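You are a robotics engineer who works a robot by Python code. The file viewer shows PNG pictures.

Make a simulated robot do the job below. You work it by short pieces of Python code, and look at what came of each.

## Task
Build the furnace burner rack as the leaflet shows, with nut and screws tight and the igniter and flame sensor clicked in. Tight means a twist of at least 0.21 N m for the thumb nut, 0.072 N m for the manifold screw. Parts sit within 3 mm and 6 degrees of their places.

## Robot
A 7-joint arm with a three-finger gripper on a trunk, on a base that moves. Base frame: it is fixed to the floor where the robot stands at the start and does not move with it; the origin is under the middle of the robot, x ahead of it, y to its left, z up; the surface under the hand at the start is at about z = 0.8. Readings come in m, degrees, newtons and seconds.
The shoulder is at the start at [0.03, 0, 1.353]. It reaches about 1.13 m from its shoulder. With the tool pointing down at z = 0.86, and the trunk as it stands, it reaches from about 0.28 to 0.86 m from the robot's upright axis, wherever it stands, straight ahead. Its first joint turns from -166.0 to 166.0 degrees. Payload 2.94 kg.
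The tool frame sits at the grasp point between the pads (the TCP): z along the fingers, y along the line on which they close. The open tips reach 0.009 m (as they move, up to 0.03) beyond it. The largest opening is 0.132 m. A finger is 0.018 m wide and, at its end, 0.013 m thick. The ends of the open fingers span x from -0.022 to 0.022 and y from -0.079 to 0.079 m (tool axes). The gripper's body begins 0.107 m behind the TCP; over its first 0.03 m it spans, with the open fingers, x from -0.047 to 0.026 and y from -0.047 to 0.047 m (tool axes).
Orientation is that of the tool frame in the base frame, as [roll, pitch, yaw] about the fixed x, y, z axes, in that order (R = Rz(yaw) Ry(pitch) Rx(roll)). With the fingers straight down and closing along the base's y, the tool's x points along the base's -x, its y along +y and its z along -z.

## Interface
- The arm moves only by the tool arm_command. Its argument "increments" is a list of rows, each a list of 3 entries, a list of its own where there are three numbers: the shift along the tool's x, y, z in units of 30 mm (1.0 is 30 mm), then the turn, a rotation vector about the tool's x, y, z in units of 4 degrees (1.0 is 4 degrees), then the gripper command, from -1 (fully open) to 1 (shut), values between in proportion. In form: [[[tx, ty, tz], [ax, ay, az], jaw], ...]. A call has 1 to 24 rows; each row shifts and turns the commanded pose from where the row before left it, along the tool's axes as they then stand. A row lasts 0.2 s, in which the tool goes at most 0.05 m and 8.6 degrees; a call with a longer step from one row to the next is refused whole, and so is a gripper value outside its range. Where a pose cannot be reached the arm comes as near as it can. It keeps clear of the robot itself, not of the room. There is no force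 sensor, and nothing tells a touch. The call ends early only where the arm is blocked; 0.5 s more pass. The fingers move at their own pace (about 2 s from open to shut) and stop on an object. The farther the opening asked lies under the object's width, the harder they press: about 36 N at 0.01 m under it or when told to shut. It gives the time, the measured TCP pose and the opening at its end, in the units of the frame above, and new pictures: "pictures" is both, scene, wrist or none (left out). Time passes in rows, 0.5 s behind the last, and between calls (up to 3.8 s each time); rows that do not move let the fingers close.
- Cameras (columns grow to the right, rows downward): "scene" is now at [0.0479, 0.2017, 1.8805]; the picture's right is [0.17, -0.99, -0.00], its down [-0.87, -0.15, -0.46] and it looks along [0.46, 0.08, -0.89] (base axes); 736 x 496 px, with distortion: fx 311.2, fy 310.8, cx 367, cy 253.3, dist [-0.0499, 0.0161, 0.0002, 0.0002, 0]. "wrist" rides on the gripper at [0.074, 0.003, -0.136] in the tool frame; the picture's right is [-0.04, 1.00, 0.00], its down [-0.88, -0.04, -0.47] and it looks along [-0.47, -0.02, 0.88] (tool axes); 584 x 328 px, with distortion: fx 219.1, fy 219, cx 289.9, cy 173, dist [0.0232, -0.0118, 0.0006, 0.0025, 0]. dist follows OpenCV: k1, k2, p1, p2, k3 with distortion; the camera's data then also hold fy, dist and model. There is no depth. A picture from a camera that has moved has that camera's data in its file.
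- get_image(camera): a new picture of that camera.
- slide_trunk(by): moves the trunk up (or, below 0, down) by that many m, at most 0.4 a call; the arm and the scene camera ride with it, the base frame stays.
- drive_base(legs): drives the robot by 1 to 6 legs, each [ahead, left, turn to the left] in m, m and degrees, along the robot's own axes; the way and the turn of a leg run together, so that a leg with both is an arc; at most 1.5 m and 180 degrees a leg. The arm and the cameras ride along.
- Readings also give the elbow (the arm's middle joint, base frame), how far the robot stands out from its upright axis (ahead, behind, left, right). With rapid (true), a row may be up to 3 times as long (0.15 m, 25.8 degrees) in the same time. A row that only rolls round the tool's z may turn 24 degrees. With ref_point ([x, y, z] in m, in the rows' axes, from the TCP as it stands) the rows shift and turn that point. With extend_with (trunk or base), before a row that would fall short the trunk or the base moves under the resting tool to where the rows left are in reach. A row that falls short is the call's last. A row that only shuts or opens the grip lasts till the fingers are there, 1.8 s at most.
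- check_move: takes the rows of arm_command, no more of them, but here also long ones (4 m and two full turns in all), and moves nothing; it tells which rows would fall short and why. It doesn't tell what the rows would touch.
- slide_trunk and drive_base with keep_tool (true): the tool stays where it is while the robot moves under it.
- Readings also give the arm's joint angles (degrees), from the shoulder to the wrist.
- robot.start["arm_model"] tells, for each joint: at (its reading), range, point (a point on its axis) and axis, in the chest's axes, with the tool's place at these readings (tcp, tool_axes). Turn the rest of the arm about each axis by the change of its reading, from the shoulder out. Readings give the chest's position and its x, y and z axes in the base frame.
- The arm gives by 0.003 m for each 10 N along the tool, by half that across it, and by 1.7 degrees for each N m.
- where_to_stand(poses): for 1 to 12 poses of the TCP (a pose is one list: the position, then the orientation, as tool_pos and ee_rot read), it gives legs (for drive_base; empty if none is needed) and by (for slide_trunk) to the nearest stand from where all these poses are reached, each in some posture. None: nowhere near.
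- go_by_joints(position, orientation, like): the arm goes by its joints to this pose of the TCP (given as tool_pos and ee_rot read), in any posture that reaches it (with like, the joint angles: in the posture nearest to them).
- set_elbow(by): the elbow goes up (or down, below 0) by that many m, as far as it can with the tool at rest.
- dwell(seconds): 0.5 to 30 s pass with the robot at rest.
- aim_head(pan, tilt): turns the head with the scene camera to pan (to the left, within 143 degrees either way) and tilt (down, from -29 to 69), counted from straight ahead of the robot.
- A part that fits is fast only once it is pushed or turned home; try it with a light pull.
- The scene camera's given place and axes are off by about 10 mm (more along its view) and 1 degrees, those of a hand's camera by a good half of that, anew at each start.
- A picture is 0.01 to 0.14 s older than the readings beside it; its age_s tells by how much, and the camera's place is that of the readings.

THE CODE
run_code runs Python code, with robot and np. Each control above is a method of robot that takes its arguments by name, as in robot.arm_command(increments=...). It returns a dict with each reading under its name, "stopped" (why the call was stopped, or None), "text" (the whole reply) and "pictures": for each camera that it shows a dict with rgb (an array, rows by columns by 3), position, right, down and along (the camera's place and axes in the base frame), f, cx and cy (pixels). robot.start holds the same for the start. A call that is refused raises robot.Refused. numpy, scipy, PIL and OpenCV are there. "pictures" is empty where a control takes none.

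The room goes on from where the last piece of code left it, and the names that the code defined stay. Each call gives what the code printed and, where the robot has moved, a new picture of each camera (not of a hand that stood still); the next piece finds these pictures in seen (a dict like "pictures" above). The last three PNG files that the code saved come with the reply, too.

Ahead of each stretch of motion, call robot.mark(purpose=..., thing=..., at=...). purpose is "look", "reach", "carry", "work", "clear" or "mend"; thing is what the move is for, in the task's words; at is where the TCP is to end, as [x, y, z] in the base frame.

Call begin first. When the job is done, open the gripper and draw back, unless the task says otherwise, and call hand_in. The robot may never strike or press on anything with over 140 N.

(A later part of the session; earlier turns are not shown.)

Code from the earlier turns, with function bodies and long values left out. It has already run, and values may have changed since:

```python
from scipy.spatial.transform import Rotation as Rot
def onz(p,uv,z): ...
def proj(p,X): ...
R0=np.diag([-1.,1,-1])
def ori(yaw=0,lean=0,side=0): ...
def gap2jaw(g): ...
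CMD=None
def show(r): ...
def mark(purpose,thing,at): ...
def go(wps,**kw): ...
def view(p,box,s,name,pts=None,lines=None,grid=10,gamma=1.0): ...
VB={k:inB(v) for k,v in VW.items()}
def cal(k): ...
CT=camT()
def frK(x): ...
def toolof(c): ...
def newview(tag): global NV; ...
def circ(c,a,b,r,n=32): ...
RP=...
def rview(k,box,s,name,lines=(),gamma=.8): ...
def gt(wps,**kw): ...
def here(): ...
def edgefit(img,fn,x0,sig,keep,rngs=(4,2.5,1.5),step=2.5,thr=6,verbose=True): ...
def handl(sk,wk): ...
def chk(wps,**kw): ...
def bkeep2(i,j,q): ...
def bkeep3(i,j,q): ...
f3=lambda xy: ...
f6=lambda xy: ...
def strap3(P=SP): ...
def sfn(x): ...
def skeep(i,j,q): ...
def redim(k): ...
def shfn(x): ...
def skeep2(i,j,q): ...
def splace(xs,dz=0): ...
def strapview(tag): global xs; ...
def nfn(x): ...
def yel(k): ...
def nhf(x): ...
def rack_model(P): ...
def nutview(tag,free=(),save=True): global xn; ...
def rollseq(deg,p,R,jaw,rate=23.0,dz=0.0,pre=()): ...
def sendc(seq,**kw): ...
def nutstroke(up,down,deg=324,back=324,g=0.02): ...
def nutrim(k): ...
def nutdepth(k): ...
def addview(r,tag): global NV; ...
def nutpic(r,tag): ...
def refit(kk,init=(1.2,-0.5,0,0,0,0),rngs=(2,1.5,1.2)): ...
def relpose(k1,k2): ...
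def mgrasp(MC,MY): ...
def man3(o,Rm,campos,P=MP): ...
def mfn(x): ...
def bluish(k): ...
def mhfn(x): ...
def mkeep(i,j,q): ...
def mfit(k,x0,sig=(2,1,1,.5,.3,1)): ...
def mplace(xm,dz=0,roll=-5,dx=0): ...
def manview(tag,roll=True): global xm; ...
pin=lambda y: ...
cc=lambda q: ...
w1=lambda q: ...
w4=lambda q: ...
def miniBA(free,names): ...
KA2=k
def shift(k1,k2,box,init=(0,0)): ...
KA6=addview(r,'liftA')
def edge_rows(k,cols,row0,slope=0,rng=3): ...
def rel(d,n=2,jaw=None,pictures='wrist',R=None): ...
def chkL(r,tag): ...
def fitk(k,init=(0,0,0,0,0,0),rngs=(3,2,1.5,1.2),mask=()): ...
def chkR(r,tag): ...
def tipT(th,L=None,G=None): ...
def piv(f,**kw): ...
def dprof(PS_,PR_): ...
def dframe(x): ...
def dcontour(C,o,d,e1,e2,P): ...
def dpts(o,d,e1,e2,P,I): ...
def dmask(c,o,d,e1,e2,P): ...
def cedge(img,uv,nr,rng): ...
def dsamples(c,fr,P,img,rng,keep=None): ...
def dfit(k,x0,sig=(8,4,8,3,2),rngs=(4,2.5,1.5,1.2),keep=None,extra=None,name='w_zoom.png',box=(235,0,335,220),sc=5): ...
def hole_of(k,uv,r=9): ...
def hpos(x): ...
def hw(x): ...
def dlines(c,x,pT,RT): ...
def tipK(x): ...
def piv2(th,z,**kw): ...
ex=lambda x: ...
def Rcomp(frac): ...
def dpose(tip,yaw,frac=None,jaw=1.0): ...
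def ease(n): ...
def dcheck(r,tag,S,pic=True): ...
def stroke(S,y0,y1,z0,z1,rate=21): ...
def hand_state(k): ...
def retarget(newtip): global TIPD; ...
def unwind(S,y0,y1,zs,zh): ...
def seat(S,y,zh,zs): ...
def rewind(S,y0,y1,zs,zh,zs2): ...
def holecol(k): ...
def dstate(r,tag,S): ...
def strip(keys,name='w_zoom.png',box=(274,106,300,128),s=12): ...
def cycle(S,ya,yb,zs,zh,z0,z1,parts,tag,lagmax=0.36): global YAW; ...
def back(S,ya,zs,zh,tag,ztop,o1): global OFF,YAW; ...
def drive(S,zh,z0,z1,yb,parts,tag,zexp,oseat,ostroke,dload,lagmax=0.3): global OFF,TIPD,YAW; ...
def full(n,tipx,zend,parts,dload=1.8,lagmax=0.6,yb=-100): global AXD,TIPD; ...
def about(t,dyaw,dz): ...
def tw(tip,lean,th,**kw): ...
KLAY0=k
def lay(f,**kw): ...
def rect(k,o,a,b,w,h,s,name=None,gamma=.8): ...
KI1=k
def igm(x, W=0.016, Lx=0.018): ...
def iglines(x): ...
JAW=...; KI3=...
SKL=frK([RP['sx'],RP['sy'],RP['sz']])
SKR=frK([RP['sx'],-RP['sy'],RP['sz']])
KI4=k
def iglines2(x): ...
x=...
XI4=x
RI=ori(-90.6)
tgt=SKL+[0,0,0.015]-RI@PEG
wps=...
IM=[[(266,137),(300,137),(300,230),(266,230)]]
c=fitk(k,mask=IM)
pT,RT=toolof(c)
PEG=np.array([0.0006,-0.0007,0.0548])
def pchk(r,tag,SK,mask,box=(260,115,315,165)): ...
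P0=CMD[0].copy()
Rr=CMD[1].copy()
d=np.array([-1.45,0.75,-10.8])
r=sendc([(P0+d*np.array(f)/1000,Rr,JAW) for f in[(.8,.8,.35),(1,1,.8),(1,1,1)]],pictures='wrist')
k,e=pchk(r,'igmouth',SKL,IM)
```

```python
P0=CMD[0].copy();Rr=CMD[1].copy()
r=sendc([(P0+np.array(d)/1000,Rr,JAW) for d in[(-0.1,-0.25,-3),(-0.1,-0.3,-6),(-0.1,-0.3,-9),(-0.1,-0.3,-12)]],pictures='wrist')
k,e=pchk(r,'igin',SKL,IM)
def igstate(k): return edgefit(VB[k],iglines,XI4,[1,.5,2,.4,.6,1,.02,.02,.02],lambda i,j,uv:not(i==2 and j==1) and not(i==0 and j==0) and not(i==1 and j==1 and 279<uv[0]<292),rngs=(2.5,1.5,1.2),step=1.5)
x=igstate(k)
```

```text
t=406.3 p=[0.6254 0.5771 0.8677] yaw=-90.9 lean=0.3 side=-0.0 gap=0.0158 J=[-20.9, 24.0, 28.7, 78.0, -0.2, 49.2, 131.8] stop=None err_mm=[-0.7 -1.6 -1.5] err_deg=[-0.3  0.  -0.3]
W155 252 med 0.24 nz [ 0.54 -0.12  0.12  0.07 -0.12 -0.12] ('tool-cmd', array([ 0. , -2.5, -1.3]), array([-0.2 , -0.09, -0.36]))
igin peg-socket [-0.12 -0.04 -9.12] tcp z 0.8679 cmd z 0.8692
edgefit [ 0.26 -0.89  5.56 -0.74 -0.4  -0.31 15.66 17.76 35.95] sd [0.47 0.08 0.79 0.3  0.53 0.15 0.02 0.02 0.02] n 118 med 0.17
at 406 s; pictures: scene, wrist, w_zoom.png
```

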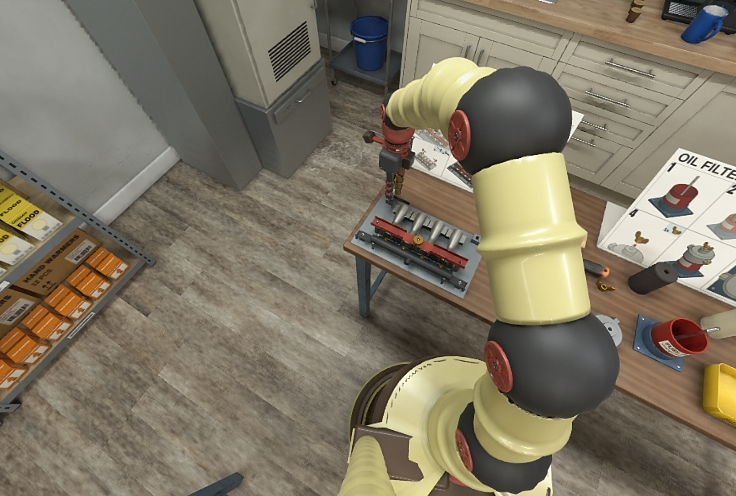

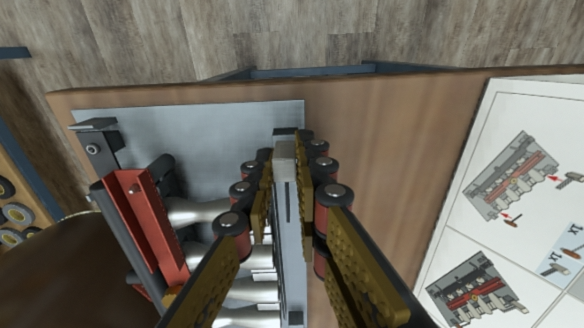

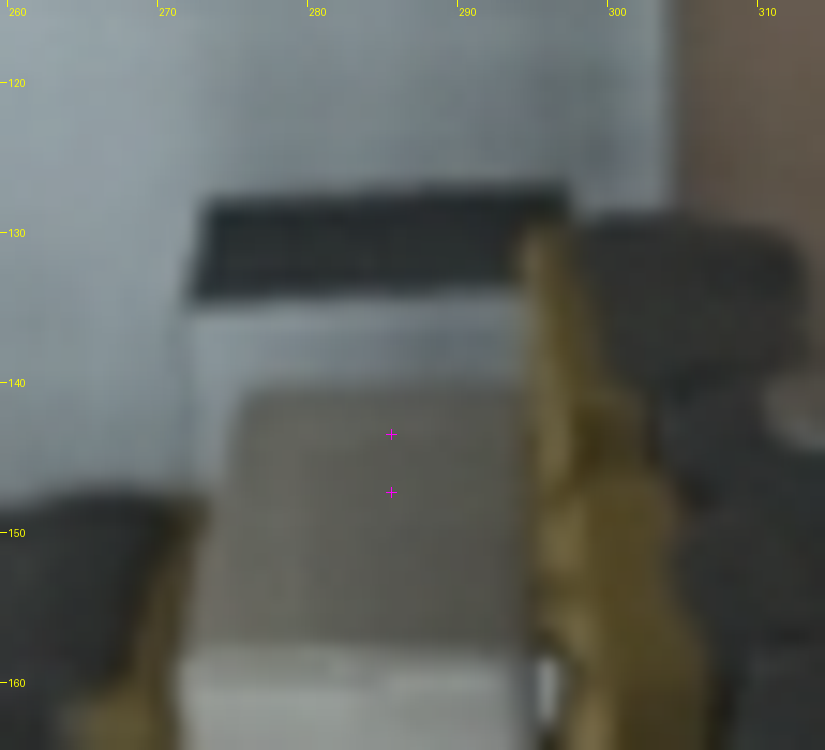

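```python
mark('work','igniter',SKL+[0,0,0.041])
P0=CMD[0].copy();Rr=CMD[1].copy()
r=sendc([(P0+np.array([0,0,-z])/1000,Rr,JAW) for z in(3.5,7,9.5,11.3)],pictures='wrist')
k,e=pchk(r,'igpush',SKL,IM);x=igstate(k)
pT,RT=toolof(cal(k));print('body bottom - socket top',((pT+RT@igm(x)([0,0,.0359])-SKL)*1000).round(2))
```

```text
t=407.2 p=[0.625  0.5755 0.8633] yaw=-90.9 lean=0.1 side=-0.3 gap=0.0158 J=[-20.7, 24.8, 28.8, 77.6, 0.2, 48.9, 131.3] stop=None err_mm=[-1.1 -3.1  5.4] err_deg=[-0.1  0.3 -0.3]
W156 248 med 0.2 nz [-0.81 -0.5   0.15  0.08 -0.05 -0.07] ('tool-cmd', array([ 0.3, -3.1,  5.3]), array([ 0.07,  0.16, -0.32]))
igpush peg-socket [ -0.11  -0.4  -13.81] tcp z 0.8632 cmd z 0.8579
edgefit [-0.15 -0.82  6.21 -0.53 -0.28 -0.21 15.66 17.76 35.95] sd [0.46 0.08 0.78 0.29 0.53 0.14 0.02 0.02 0.02] n 122 med 0.18
body bottom - socket top [ 0.12 -1.34 -1.13]
at 407 s; pictures: scene, wrist, w_zoom.png
```

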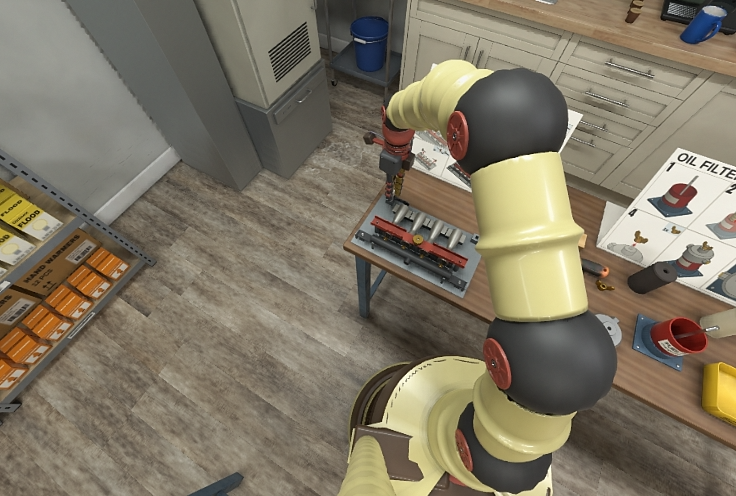

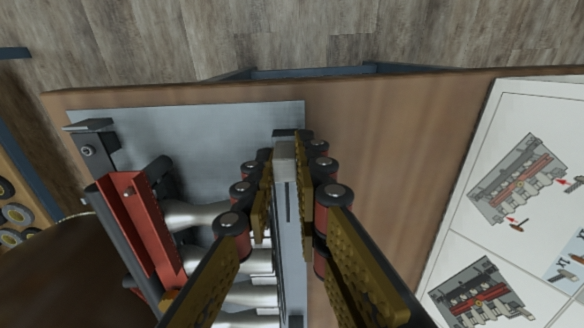

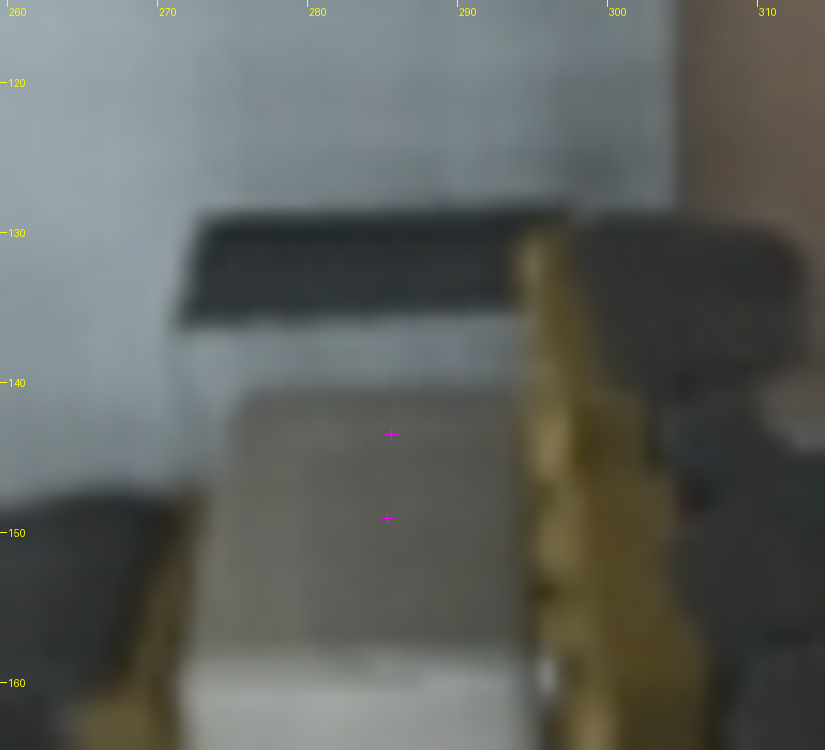

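```python
KIP=k
P0=CMD[0].copy();Rr=CMD[1].copy()
r=sendc([(P0+np.array([0,0,z])/1000,Rr,JAW) for z in(4,7.5,9.7)],pictures='wrist')
k,e=pchk(r,'igpull',SKL,IM);x=igstate(k)
print(edge_rows(KIP,range(276,292,2),135.6,0,2)[:,1].mean(),edge_rows(k,range(276,292,2),135.2,0,2)[:,1].mean(),edge_rows('W155',range(276,292,2),134,0,2)[:,1].mean())
for kk in(KIP,k): print([shift(KIP,kk,b)[0] for b in[(60,115,130,175),(135,150,200,215),(480,140,560,220)]])
```

```text
t=408.0 p=[0.625  0.5755 0.8634] yaw=-90.9 lean=0.1 side=-0.2 gap=0.0158 J=[-20.7, 24.3, 28.9, 77.9, 0.1, 48.8, 131.4] stop=None err_mm=[-1.1 -3.1 -4.2] err_deg=[-0.1  0.2 -0.3]
W157 249 med 0.21 nz [-0.85 -0.5   0.1   0.08 -0.07 -0.07] ('tool-cmd', array([ 0.3, -3.1, -4.4]), array([ 0.04,  0.14, -0.34]))
igpull peg-socket [ -0.11  -0.43 -13.82] tcp z 0.8632 cmd z 0.8676
edgefit [-0.07 -0.78  6.07 -0.57 -0.29 -0.16 15.66 17.76 35.95] sd [0.46 0.08 0.78 0.29 0.53 0.14 0.02 0.02 0.02] n 122 med 0.17
135.86536813855636 135.86629612632095 134.45233508280944
[array([0., 0.], dtype=float32), array([0., 0.], dtype=float32), array([0., 0.], dtype=float32)]
[array([0.05, 0.08], dtype=float32), array([0.07, 0.05], dtype=float32), array([-0.02, -0.1 ], dtype=float32)]
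at 408 s; pictures: scene, wrist, w_zoom.png
```

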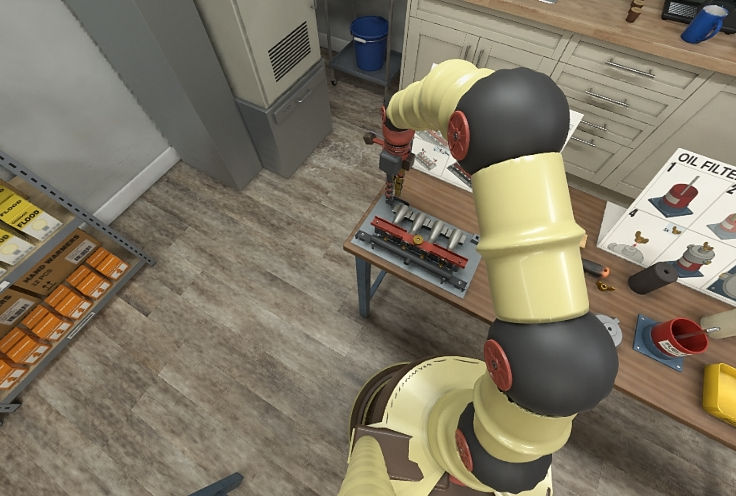

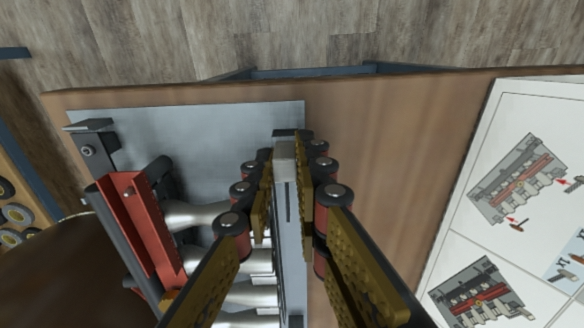

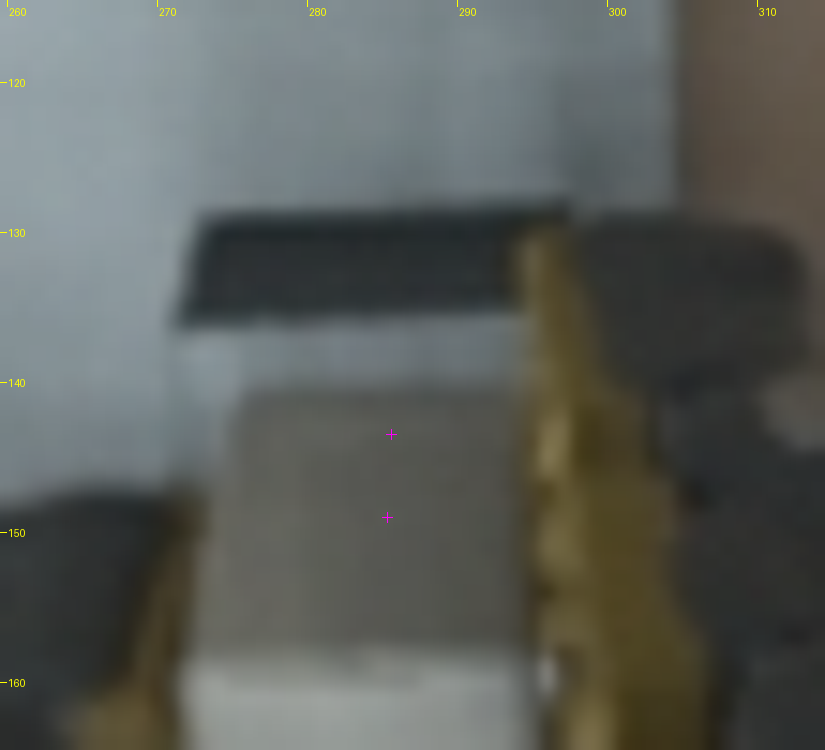

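```python
mark('clear','igniter',SKL+[0,0,0.09])
P0=CMD[0].copy();Rr=CMD[1].copy();j=gap2jaw(0.028);Pn=P0+[0,0,-0.002]
r=sendc([(Pn,Rr,JAW),(Pn,Rr,j),(Pn+[0,0,.008],Rr,j),(Pn+[0,0,.026],Rr,j),(Pn+[0,0,.042],Rr,j)],pictures='both')
k=addview(r,'igrel');KI6=k;c=fitk(k,mask=[[(272,125),(300,125),(300,205),(272,205)]])
view(c,(260,105,315,215),8,'w_zoom.png',grid=10,gamma=0.8,pts=[proj(c,SKL)])
OFF=np.array([-0.0012,-0.0022,-0.0008]);ROFF=np.eye(3)
c0=cal(KLAY0);print(onz(c0,[(352.2,152.8)],.8575),onz(c0,[(399,150.8),(360,153.3)],.832));print(onz(cal(KA6),[(384.7,139.7)],.8575),onz(cal(KA6),[(366.5,188),(371.7,143)],.832))
SE=np.array([0.7680,0.1133,0.8575])
mark('reach','flame sensor',SE+[0,0,0.004])
p0=here()[0]
wps=[dict(p=p0+[0.003,-0.025,0.012],R=ori(-86),v=0.03),dict(p=SE+[-0.012,0.025,0.06],R=ori(2),v=0.045,w=7.5),dict(p=SE+[0,0,0.04],v=0.02)]
r=gt(wps,pictures='both')
k=addview(r,'sehover');KS1=k
view(VB[k],(255,110,320,215),9,'w_zoom2.png',grid=10,gamma=0.9,pts=[proj(cal(k),SE)])
```

```text
t=409.9 p=[0.6242 0.5774 0.9058] yaw=-90.9 lean=0.2 side=-0.2 gap=0.028 J=[-20.9, 22.0, 27.1, 78.0, 0.1, 52.9, 131.7] stop=None err_mm=[-1.9 -1.2 -1.8] err_deg=[-0.2  0.2 -0.3]
W158 243 med 0.24 nz [ 0.46 -0.73  1.   -0.07 -0.1  -0.13] ('tool-cmd', array([-1.4, -1.4, -1.4]), array([-0.13,  0.02, -0.35]))
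[0.7671 0.1133 0.8575] [[0.8285 0.1149 0.832 ]
 [0.7829 0.1135 0.832 ]]
[0.7681 0.1129 0.8575] [[0.8295 0.1148 0.832 ]
 [0.7806 0.1129 0.832 ]]
t=414.4 p=[0.7667 0.1129 0.8983] yaw=1.7 lean=-0.2 side=-0.1 gap=0.028 J=[24.2, 20.9, 28.1, 79.8, 0.0, 51.0, -6.0] stop=None err_mm=[-2.5 -2.6 -0. ] err_deg=[-0.11  0.2  -0.3 ]
at 414 s; pictures: scene, wrist, w_zoom.png, w_zoom2.png
```

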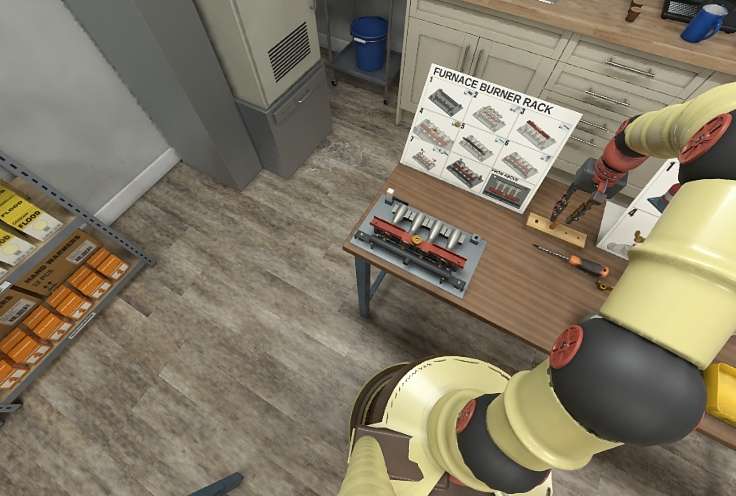

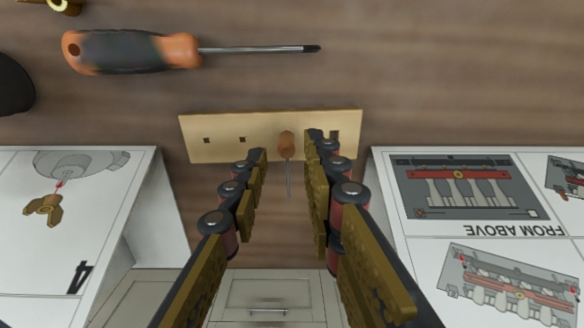

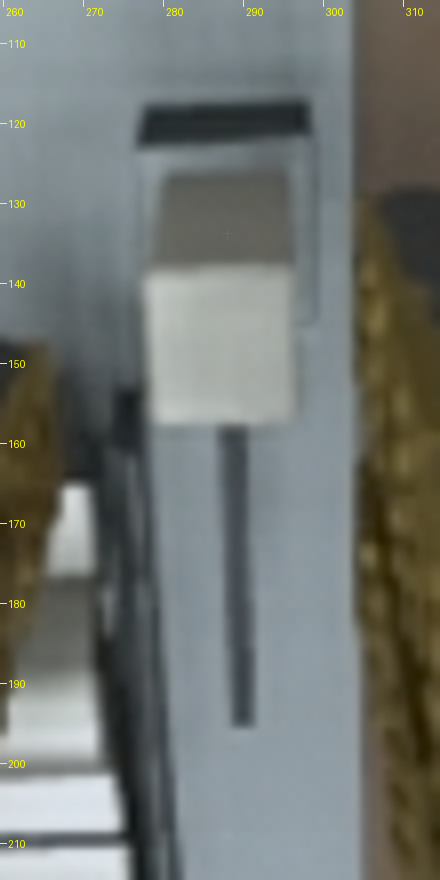

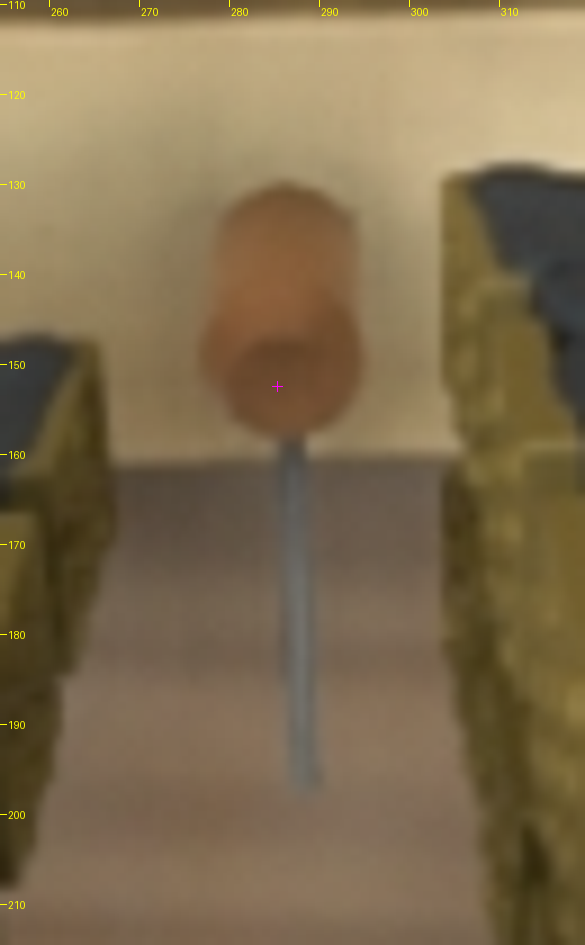

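```python
c=cal(KS1);print(toolof(c)[0])
print(onz(CT,[(285.9,152.7)],.0405)*1000)
def rodline(k,rows,z):
    g=VB[k]['rgb'].astype(float);out=[]
    for rr in rows:
        v=g[rr,280:297,2]-g[rr,280:297,0];v=np.clip(v-np.median(np.r_[v[:3],v[-3:]]),0,None);v=np.clip(v-.3*v.max(),0,None);out.append((280+(v*np.arange(17)).sum()/v.sum(),rr))
    X=onz(CT,out,z)*1000;a=np.polyfit(X[:,0],X[:,1],1);return np.degrees(np.arctan(a[0])).round(2),a[1].round(2),X[-1].round(1)
print(rodline(KS1,range(164,195),0.066))
view(VB[KS1],(272,125,300,163),22,'w_zoom.png',grid=5,gamma=0.8,lines=[proj(CT,circ((-0.0002,0.0003,z),[1,0,0],[0,1,0],r)) for z,r in((.0405,.0052),(.048,.0075),(.0775,.0075))])
view(VB[KA2],(372,125,432,180),14,'w_zoom2.png',grid=5,gamma=0.8,lines=[proj(cal(KA2),circ((0.7675,0.1128,z),[1,0,0],[0,1,0],r)) for z,r in((.8575,.0052),(.850,.0075),(.8207,.0075))])
```

```text
[0.7667 0.114  0.8972]
[-1.9891 -0.3241 40.5   ]
(np.float64(0.17), np.float64(-0.52), array([-60.1,  -0.7,  66. ]))
at 414 s; pictures: w_zoom.png, w_zoom2.png
```

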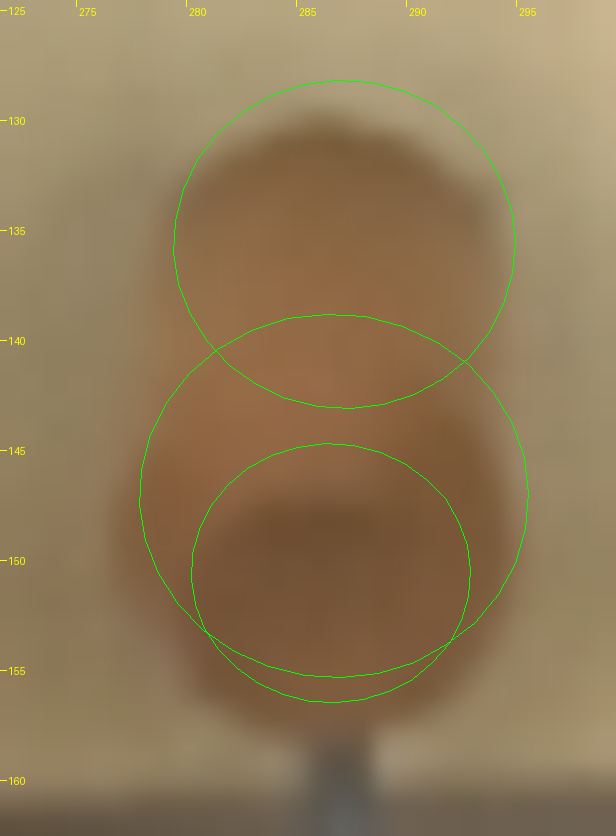

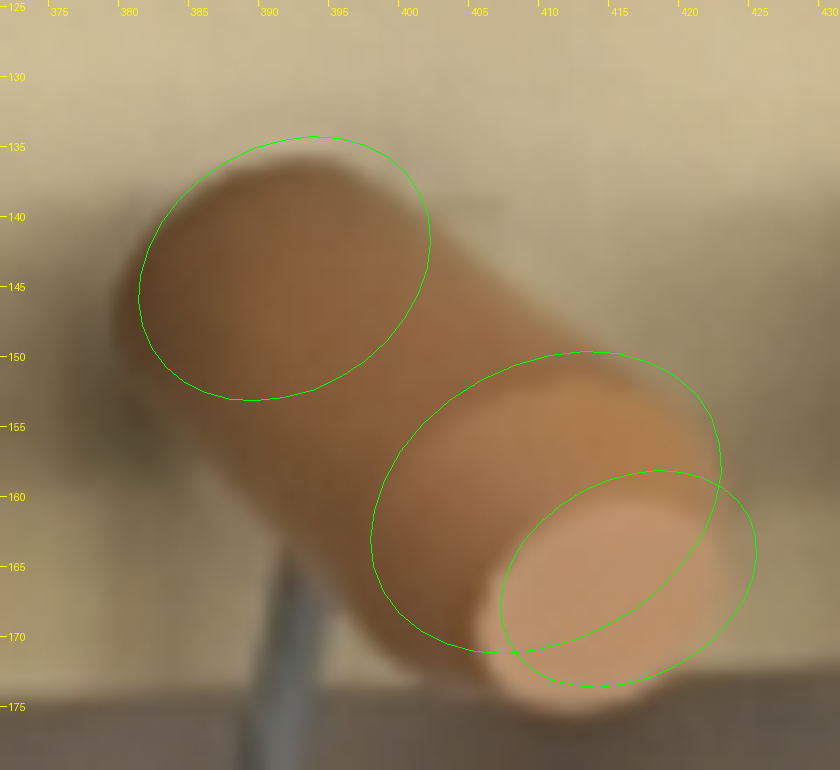

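```python
P0=CMD[0].copy();d=np.array([0.0019,0.0002,0])
r=go([dict(p=P0+d+[0,0,-0.012],v=0.012),dict(p=P0+d+[0,0,-0.0395],v=0.013)],acc=2,pictures='wrist')
k=addview(r,'seat');KS2=k
def selines(x):
    f=igm(x);r1,r2=0.005,0.0075;C=np.array(CT['position']);L=[]
    t=np.linspace(0,2*np.pi,25);L.append(f(np.c_[r1*np.cos(t),r1*np.sin(t),0*t]))
    t=np.linspace(-1.35,1.45,13);L.append(f(np.c_[r2*np.cos(t),r2*np.sin(t),0*t+x[6]/1000]))
    for a in(-1.37,1.55):L.append(f([(r2*np.cos(a),r2*np.sin(a),z) for z in(.008,x[6]/1000)]))
    for s in(-1,1):L.append(f([(-.03,s*.0016,.0255),(-.060,s*.0016,.0255)]))
    return [proj(CT,l) for l in L]
x=edgefit(VB[k],selines,[0,-.5,1.0,0,0,0,36.5],[2,2,.8,.5,.5,1.5,.5],lambda i,j,uv:True,rngs=(3,2,1.5,1.2),step=1.0,thr=4);XS2=x
view(VB[k],(260,130,310,230),10,'w_zoom.png',grid=10,gamma=0.9,lines=selines(x))
```

```text
t=415.8 p=[0.7675 0.1144 0.8578] yaw=1.7 lean=-0.2 side=-0.0 gap=0.028 J=[24.2, 23.3, 29.7, 79.4, 0.0, 47.4, -6.0] stop=None err_mm=[-3.6 -1.3 -1. ] err_deg=[-0.01  0.2  -0.3 ]
edgefit [-0.48 -0.3   0.66  0.    0.25  0.94 36.63] sd [0.42 0.17 0.76 0.43 0.4  0.25 0.46] n 121 med 0.21
at 416 s; pictures: scene, wrist, w_zoom.png
```

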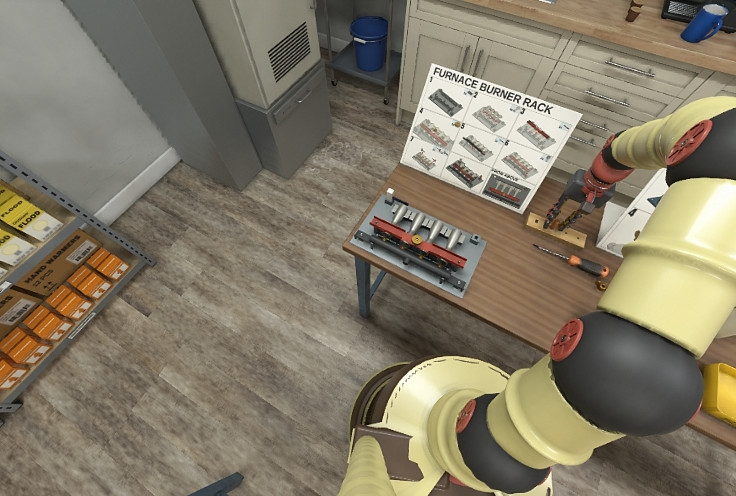

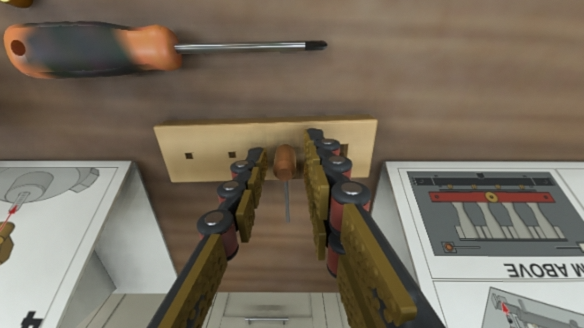

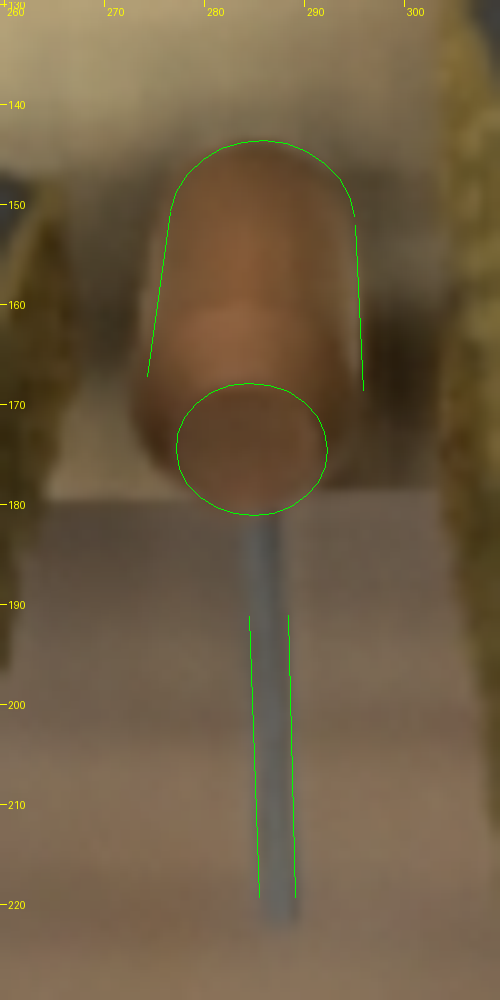

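```python
mark('work','flame sensor',here()[0])
JAW=1.0;r=robot.arm_command(increments=[[[0,0,0],[0,0,0],JAW]]*2,pictures='wrist');last=r;show(r);KS3=addview(r,'segrip')
if 0.012<r['finger_gap']<0.0165:
    mark('carry','flame sensor',SKR+[0,0,0.037])
    P0=CMD[0].copy()
    r=go([dict(p=P0+[0,0,0.016],v=0.008),dict(p=P0+[0,0,0.045],v=0.018)],acc=2,pictures='both')
    KS4=addview(r,'selift')
    x=edgefit(VB[KS4],selines,[0,-.3,0.7,0,0,0.3,36.6],[1.5,1,.6,.5,.5,2.5,.5],lambda i,j,uv:i not in(2,3) and not(i==1 and 278<uv[0]<292),rngs=(3,2,1.5,1.2),step=1.0,thr=4);XS4=x
    print(rodline(KS4,range(186,218),0.026))
    view(VB[KS4],(260,118,310,228),9,'w_zoom.png',grid=10,gamma=0.9,lines=selines(x))
    view(VB[KS4],(268,118,303,165),20,'w_zoom2.png',grid=5,gamma=0.9)
```

```text
t=417.0 p=[0.7706 0.1132 0.8586] yaw=1.7 lean=-0.3 side=-0.0 gap=0.0148 J=[24.1, 23.4, 29.6, 79.3, 0.0, 47.6, -5.9] stop=None err_mm=[-0.5 -2.5 -0.2] err_deg=[-0.01  0.3  -0.3 ]
t=418.4 p=[0.7681 0.1138 0.9024] yaw=1.7 lean=-0.2 side=-0.0 gap=0.0148 J=[24.1, 20.7, 27.8, 79.7, 0.0, 51.7, -6.0] stop=None err_mm=[-3.  -1.9 -1.4] err_deg=[-0.01  0.2  -0.3 ]
edgefit [ 0.29 -0.17  0.73  0.22  0.07 -0.75 36.61] sd [0.34 0.25 0.57 0.4  0.41 0.3  0.47] n 82 med 0.14
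(np.float64(-0.61), np.float64(-0.19), array([-57.5,   0.4,  26. ]))
at 418 s; pictures: scene, wrist, w_zoom.png, w_zoom2.png
```

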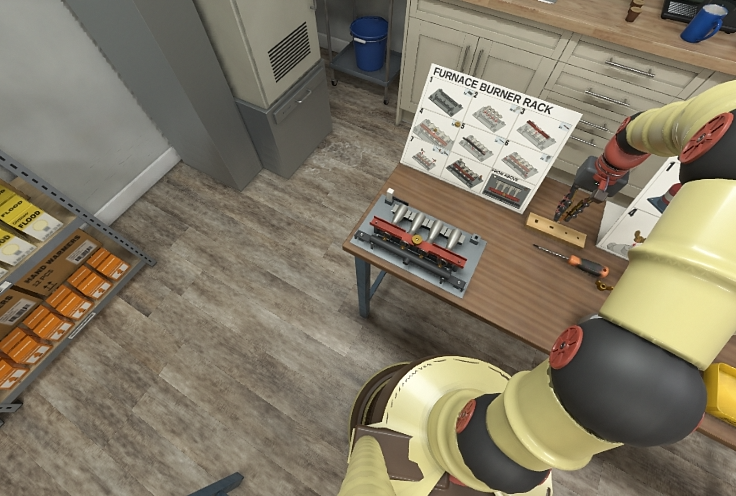

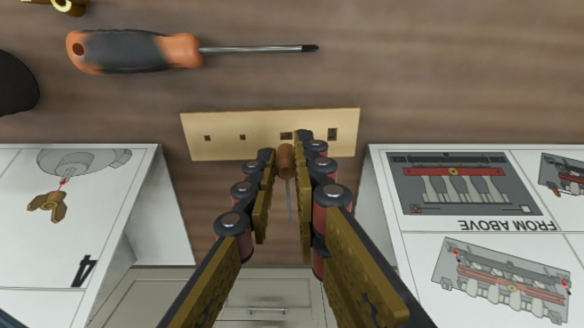

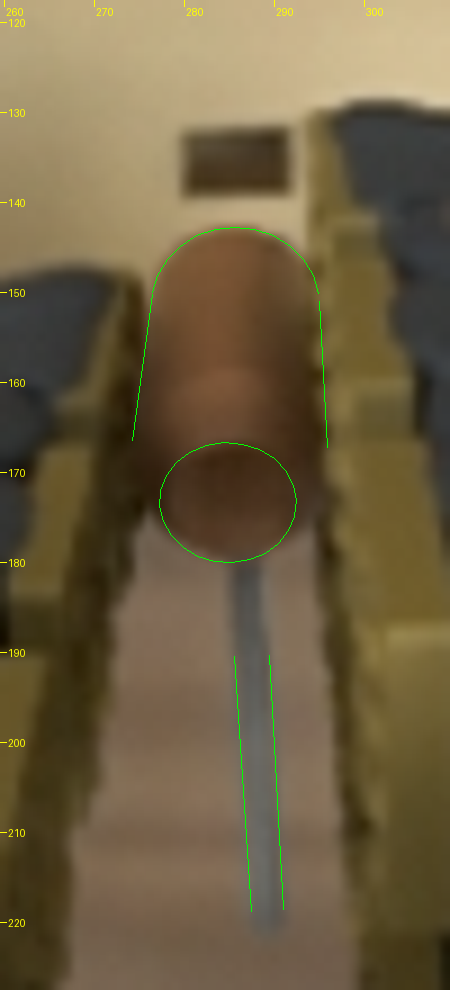

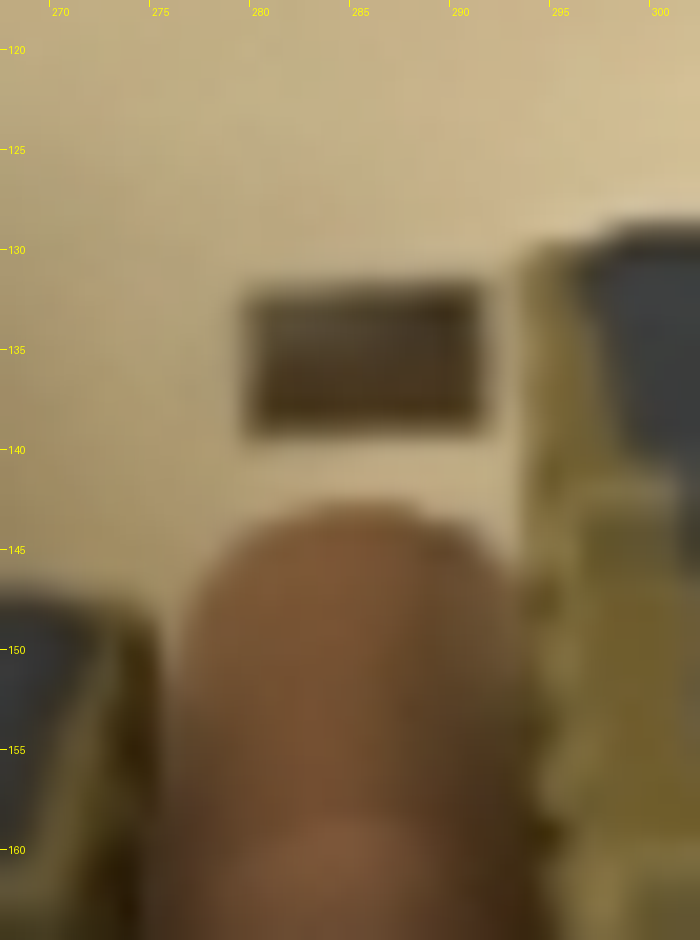

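```python
PEG=np.array([0.0002,-0.00025,0.0468])
OFF=np.array([-0.0012,-0.0022,0.0])
RS=ori(89.2);tgt=SKR+[0,0,0.014]-RS@PEG
wps=[dict(p=here()[0]+[-0.02,0.015,0.010],R=ori(10),v=0.025),dict(p=tgt+[0.008,-0.012,0.027],R=RS,v=0.04,w=7.5),dict(p=tgt+[0,0,0.012],v=0.02),dict(p=tgt,v=0.012)]
print(chk(wps)['text'])
mark('carry','flame sensor',tgt-[0,0,0.0235])
r=gt(wps,pictures='both')
k,e=pchk(r,'sehoverS',SKR,IM);KS5=k
rview(k,(240,90,520,328),3.6,'r.png');print(np.degrees(Rot.from_matrix(toolof(cal(k))[1]@R0).as_euler('xyz')).round(2),rodline(k,range(186,218),0.026))
```

```text
every row is in reach
every row is in reach
t=422.7 p=[0.6245 0.2965 0.8815] yaw=89.0 lean=-0.0 side=0.0 gap=0.0148 J=[4.1, 5.3, 35.1, 98.8, 0.0, 40.6, -73.2] stop=None err_mm=[-0.7 -2.5 -1.5] err_deg=[ 0.   0.  -0.2]
W163 240 med 0.2 nz [ 0.45 -0.12  0.64  0.01 -0.03 -0.03] ('tool-cmd', array([-1.2, -2.6, -1.8]), array([-0.11, -0.01, -0.14]))
sehoverS peg-socket [-0.04 -0.52 12.22] tcp z 0.8812 cmd z 0.883
code187:6: RuntimeWarning: invalid value encountered in scalar divide
  v=g[rr,280:297,2]-g[rr,280:297,0];v=np.clip(v-np.median(np.r_[v[:3],v[-3:]]),0,None);v=np.clip(v-.3*v.max(),0,None);out.append((280+(v*np.arange(17)).sum()/v.sum(),rr))
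Traceback (most recent call last):
  File "code190", line 9, in <module>
    rview(k,(240,90,520,328),3.6,'r.png');print(np.degrees(Rot.from_matrix(toolof(cal(k))[1]@R0).as_euler('xyz')).round(2),rodline(k,range(186,218),0.026))
                                                                                                                           ~~~~~~~^^^^^^^^^^^^^^^^^^^^^^^^
  File "code187", line 7, in rodline
    X=onz(CT,out,z)*1000;a=np.polyfit(X[:,0],X[:,1],1);return np.degrees(np.arctan(a[0])).round(2),a[1].round(2),X[-1].round(1)
                           ~~~~~~~~~~^^^^^^^^^^^^^^^^^
numpy.linalg.LinAlgError: SVD did not converge in Linear Least Squares
at 423 s; pictures: scene, wrist, w_zoom.png, r.png
```

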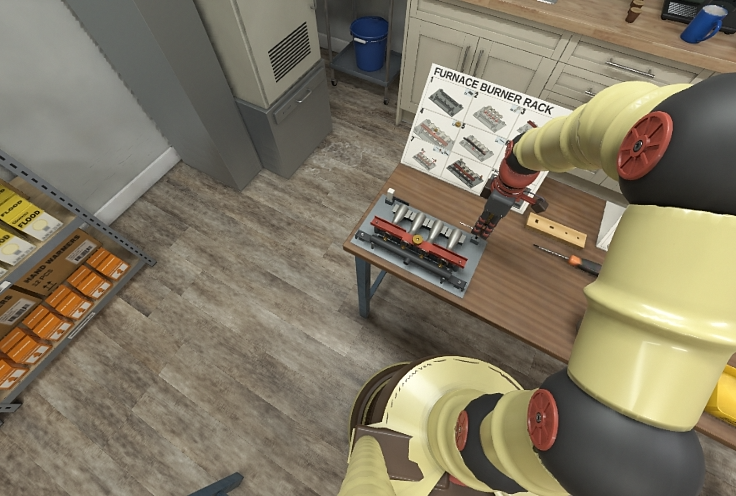

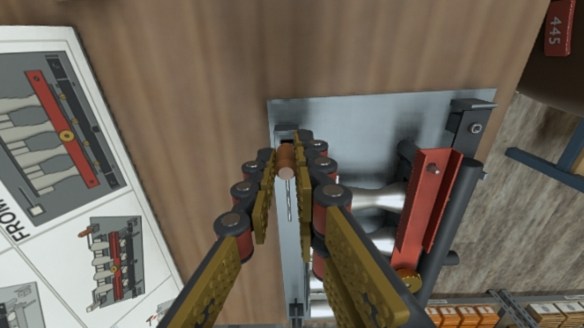

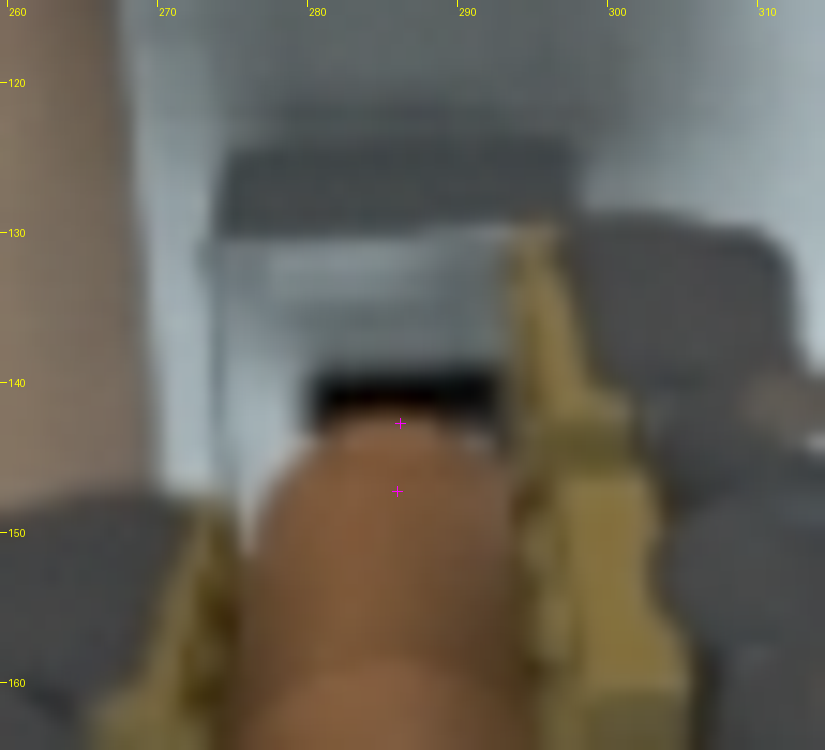

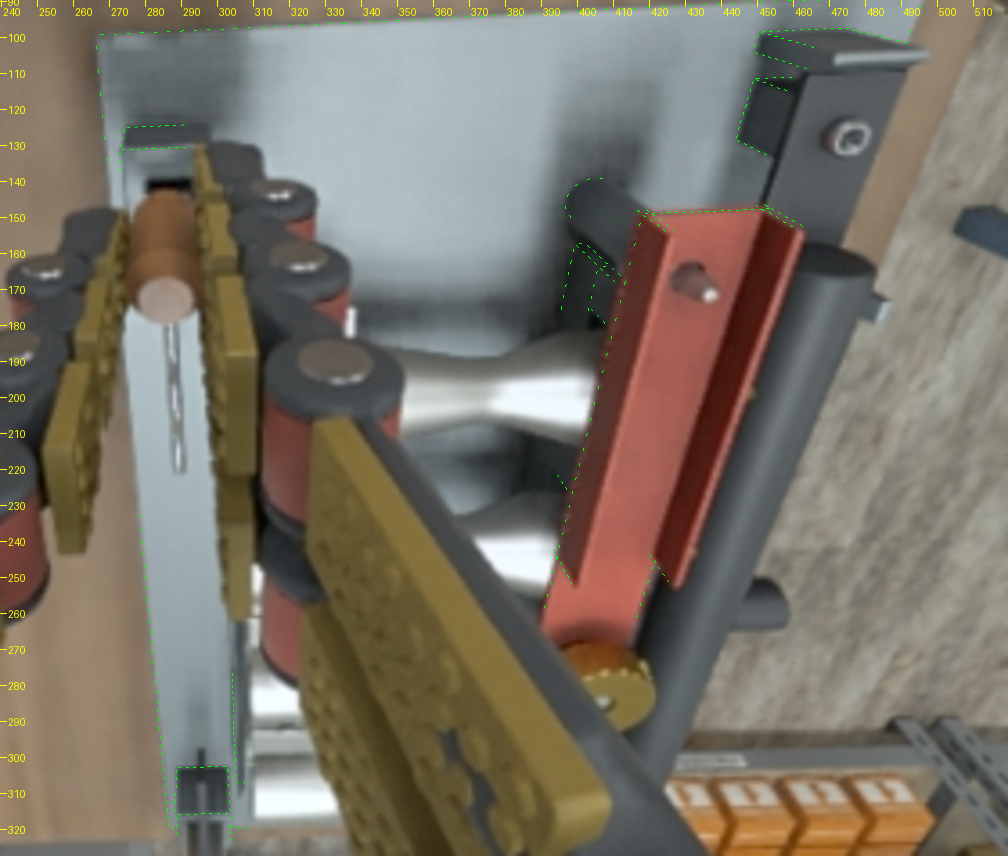

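```python
P0=CMD[0].copy();Rr=CMD[1].copy();d=np.array([-0.15,0.5,-10.3])
r=sendc([(P0+d*np.array(f)/1000,Rr,JAW) for f in[(.8,.8,.35),(1,1,.8),(1,1,1)]],pictures='wrist')
k,e=pchk(r,'semouth',SKR,IM)
if np.hypot(*e[:2])<0.9:
    P0=CMD[0].copy();cx=-(e[0]+0.15)*.8;cy=-e[1]*.8
    r=sendc([(P0+np.array([cx,cy,-z])/1000,Rr,JAW) for z in(1.0,4,7)],pictures='wrist')
    k,e=pchk(r,'sein',SKR,IM)
def sestate(k): return edgefit(VB[k],selines,XS4,[1,.5,2,.4,.6,2,.02],lambda i,j,uv:i in(0,1),rngs=(2.5,1.5,1.2),step=1.0,thr=4)
x=sestate(k)
```

```text
t=423.6 p=[0.6246 0.2983 0.871 ] yaw=89.0 lean=-0.0 side=0.0 gap=0.0148 J=[3.9, 6.0, 35.7, 98.7, -0.1, 39.4, -73.0] stop=None err_mm=[-0.5 -1.3 -1.7] err_deg=[ 0.   0.  -0.2]
W164 238 med 0.21 nz [-0.34 -1.8   0.49  0.   -0.01  0.07] ('tool-cmd', array([-1.5, -1.8, -1.9]), array([-0.21, -0.11, -0.17]))
semouth peg-socket [-0.38  0.71  1.84] tcp z 0.8708 cmd z 0.8727
t=424.6 p=[0.6246 0.2977 0.8632] yaw=89.0 lean=-0.0 side=0.0 gap=0.0148 J=[4.0, 6.6, 36.1, 98.6, -0.1, 38.6, -73.1] stop=None err_mm=[-0.6 -1.4 -2.5] err_deg=[ 0.   0.  -0.2]
W165 236 med 0.22 nz [ 0.72 -1.12 -0.04  0.01 -0.02  0.02] ('tool-cmd', array([-1.4, -1.9, -2.7]), array([-0.17,  0.02, -0.17]))
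sein peg-socket [-0.19  0.07 -5.95] tcp z 0.863 cmd z 0.8657
edgefit [ 0.44  0.23  0.64  0.31  0.13 -0.77 36.61] sd [0.6  0.12 1.18 0.38 0.51 2.   0.02] n 44 med 0.22
at 425 s; pictures: scene, wrist, w_zoom.png
```

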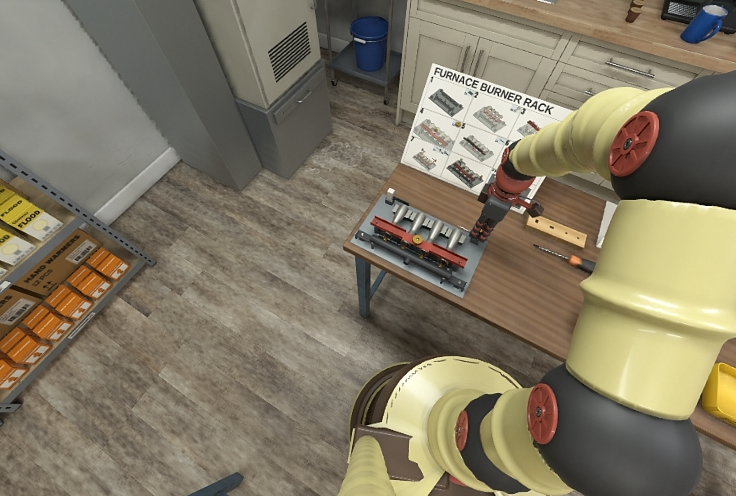

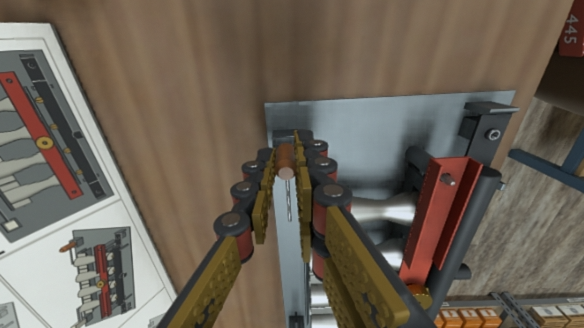

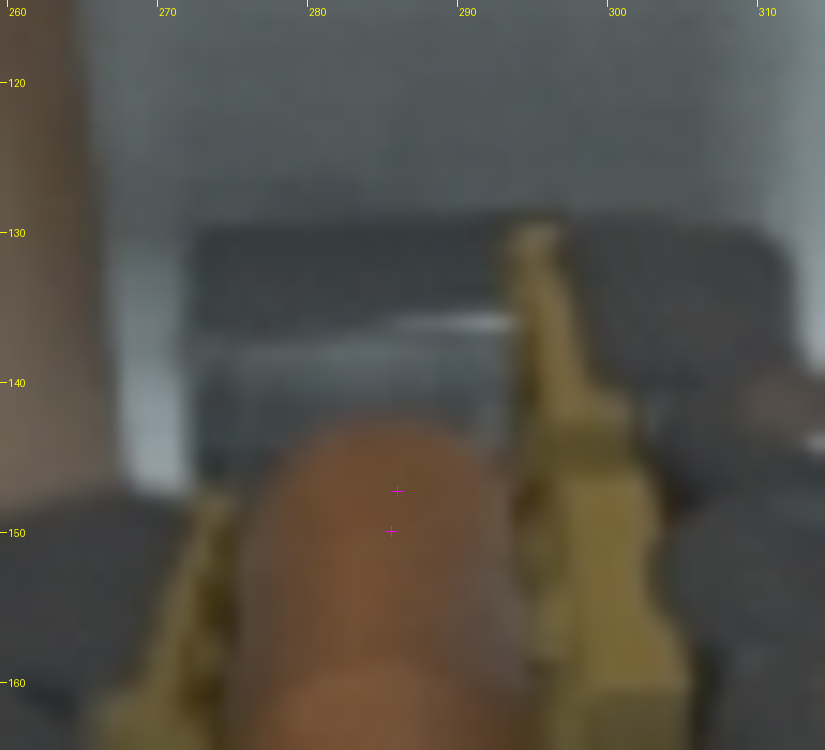

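```python
mark('work','flame sensor',SKR+[0,0,0.0373])
P0=CMD[0].copy();Rr=CMD[1].copy()
r=sendc([(P0+np.array([0,0,-z])/1000,Rr,JAW) for z in(3,6,8.5,10.2)],pictures='wrist')
k,e=pchk(r,'sepush',SKR,IM);KSP=k;x=sestate(k)
pT,RT=toolof(cal(k));print('body bottom - socket top',((pT+RT@igm(x)([0,0,.0366])-SKR)*1000).round(2))
if pT[2]<0.8612:
    dz=(pT[2]+0.0023+0.0021)-CMD[0][2];P0=CMD[0].copy();print('pull step',dz)
    r=sendc([(P0+np.array([0,0,dz*f]),Rr,JAW) for f in(.42,.78,1)],pictures='wrist')
    k,e=pchk(r,'sepull',SKR,IM);x=sestate(k)
    print([shift(KSP,k,b)[0] for b in[(460,95,520,150),(400,150,460,210),(20,80,110,180)]])
```

```text
t=425.6 p=[0.6242 0.2976 0.8596] yaw=89.0 lean=-0.2 side=0.2 gap=0.0148 J=[4.0, 7.2, 36.2, 98.2, 0.1, 38.5, -73.2] stop=None err_mm=[-1.1 -1.4  4.1] err_deg=[-0.2  0.2 -0.2]
W166 228 med 0.22 nz [ 0.06 -1.17  0.71 -0.04  0.04  0.08] ('tool-cmd', array([-1.1, -2. ,  3.9]), array([-0.05,  0.28, -0.19]))
sepush peg-socket [-0.07  0.14 -9.56] tcp z 0.8594 cmd z 0.8555
edgefit [ 0.45  0.05  0.49  0.25  0.3  -0.75 36.61] sd [0.59 0.12 1.13 0.37 0.48 2.   0.02] n 46 med 0.15
body bottom - socket top [-0.16 -0.3   0.15]
pull step 0.008340264673250442
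t=426.3 p=[0.6242 0.2976 0.8596] yaw=89.0 lean=-0.2 side=0.2 gap=0.0148 J=[4.1, 6.8, 36.2, 98.5, 0.1, 38.4, -73.3] stop=None err_mm=[-1.1 -1.4 -4.2] err_deg=[-0.2  0.2 -0.2]
W167 228 med 0.21 nz [ 0.06 -1.25  0.76  0.    0.02  0.08] ('tool-cmd', array([-1.1, -2. , -4.3]), array([-0.02,  0.28, -0.19]))
sepull peg-socket [-0.07  0.14 -9.47] tcp z 0.8595 cmd z 0.8638
edgefit [ 0.49  0.05  0.4   0.24  0.29 -0.74 36.61] sd [0.59 0.12 1.13 0.38 0.48 2.   0.02] n 41 med 0.19
[array([-0.02, -0.02], dtype=float32), array([-0.01,  0.03], dtype=float32), array([0.02, 0.06], dtype=float32)]
at 426 s; pictures: scene, wrist, w_zoom.png
```

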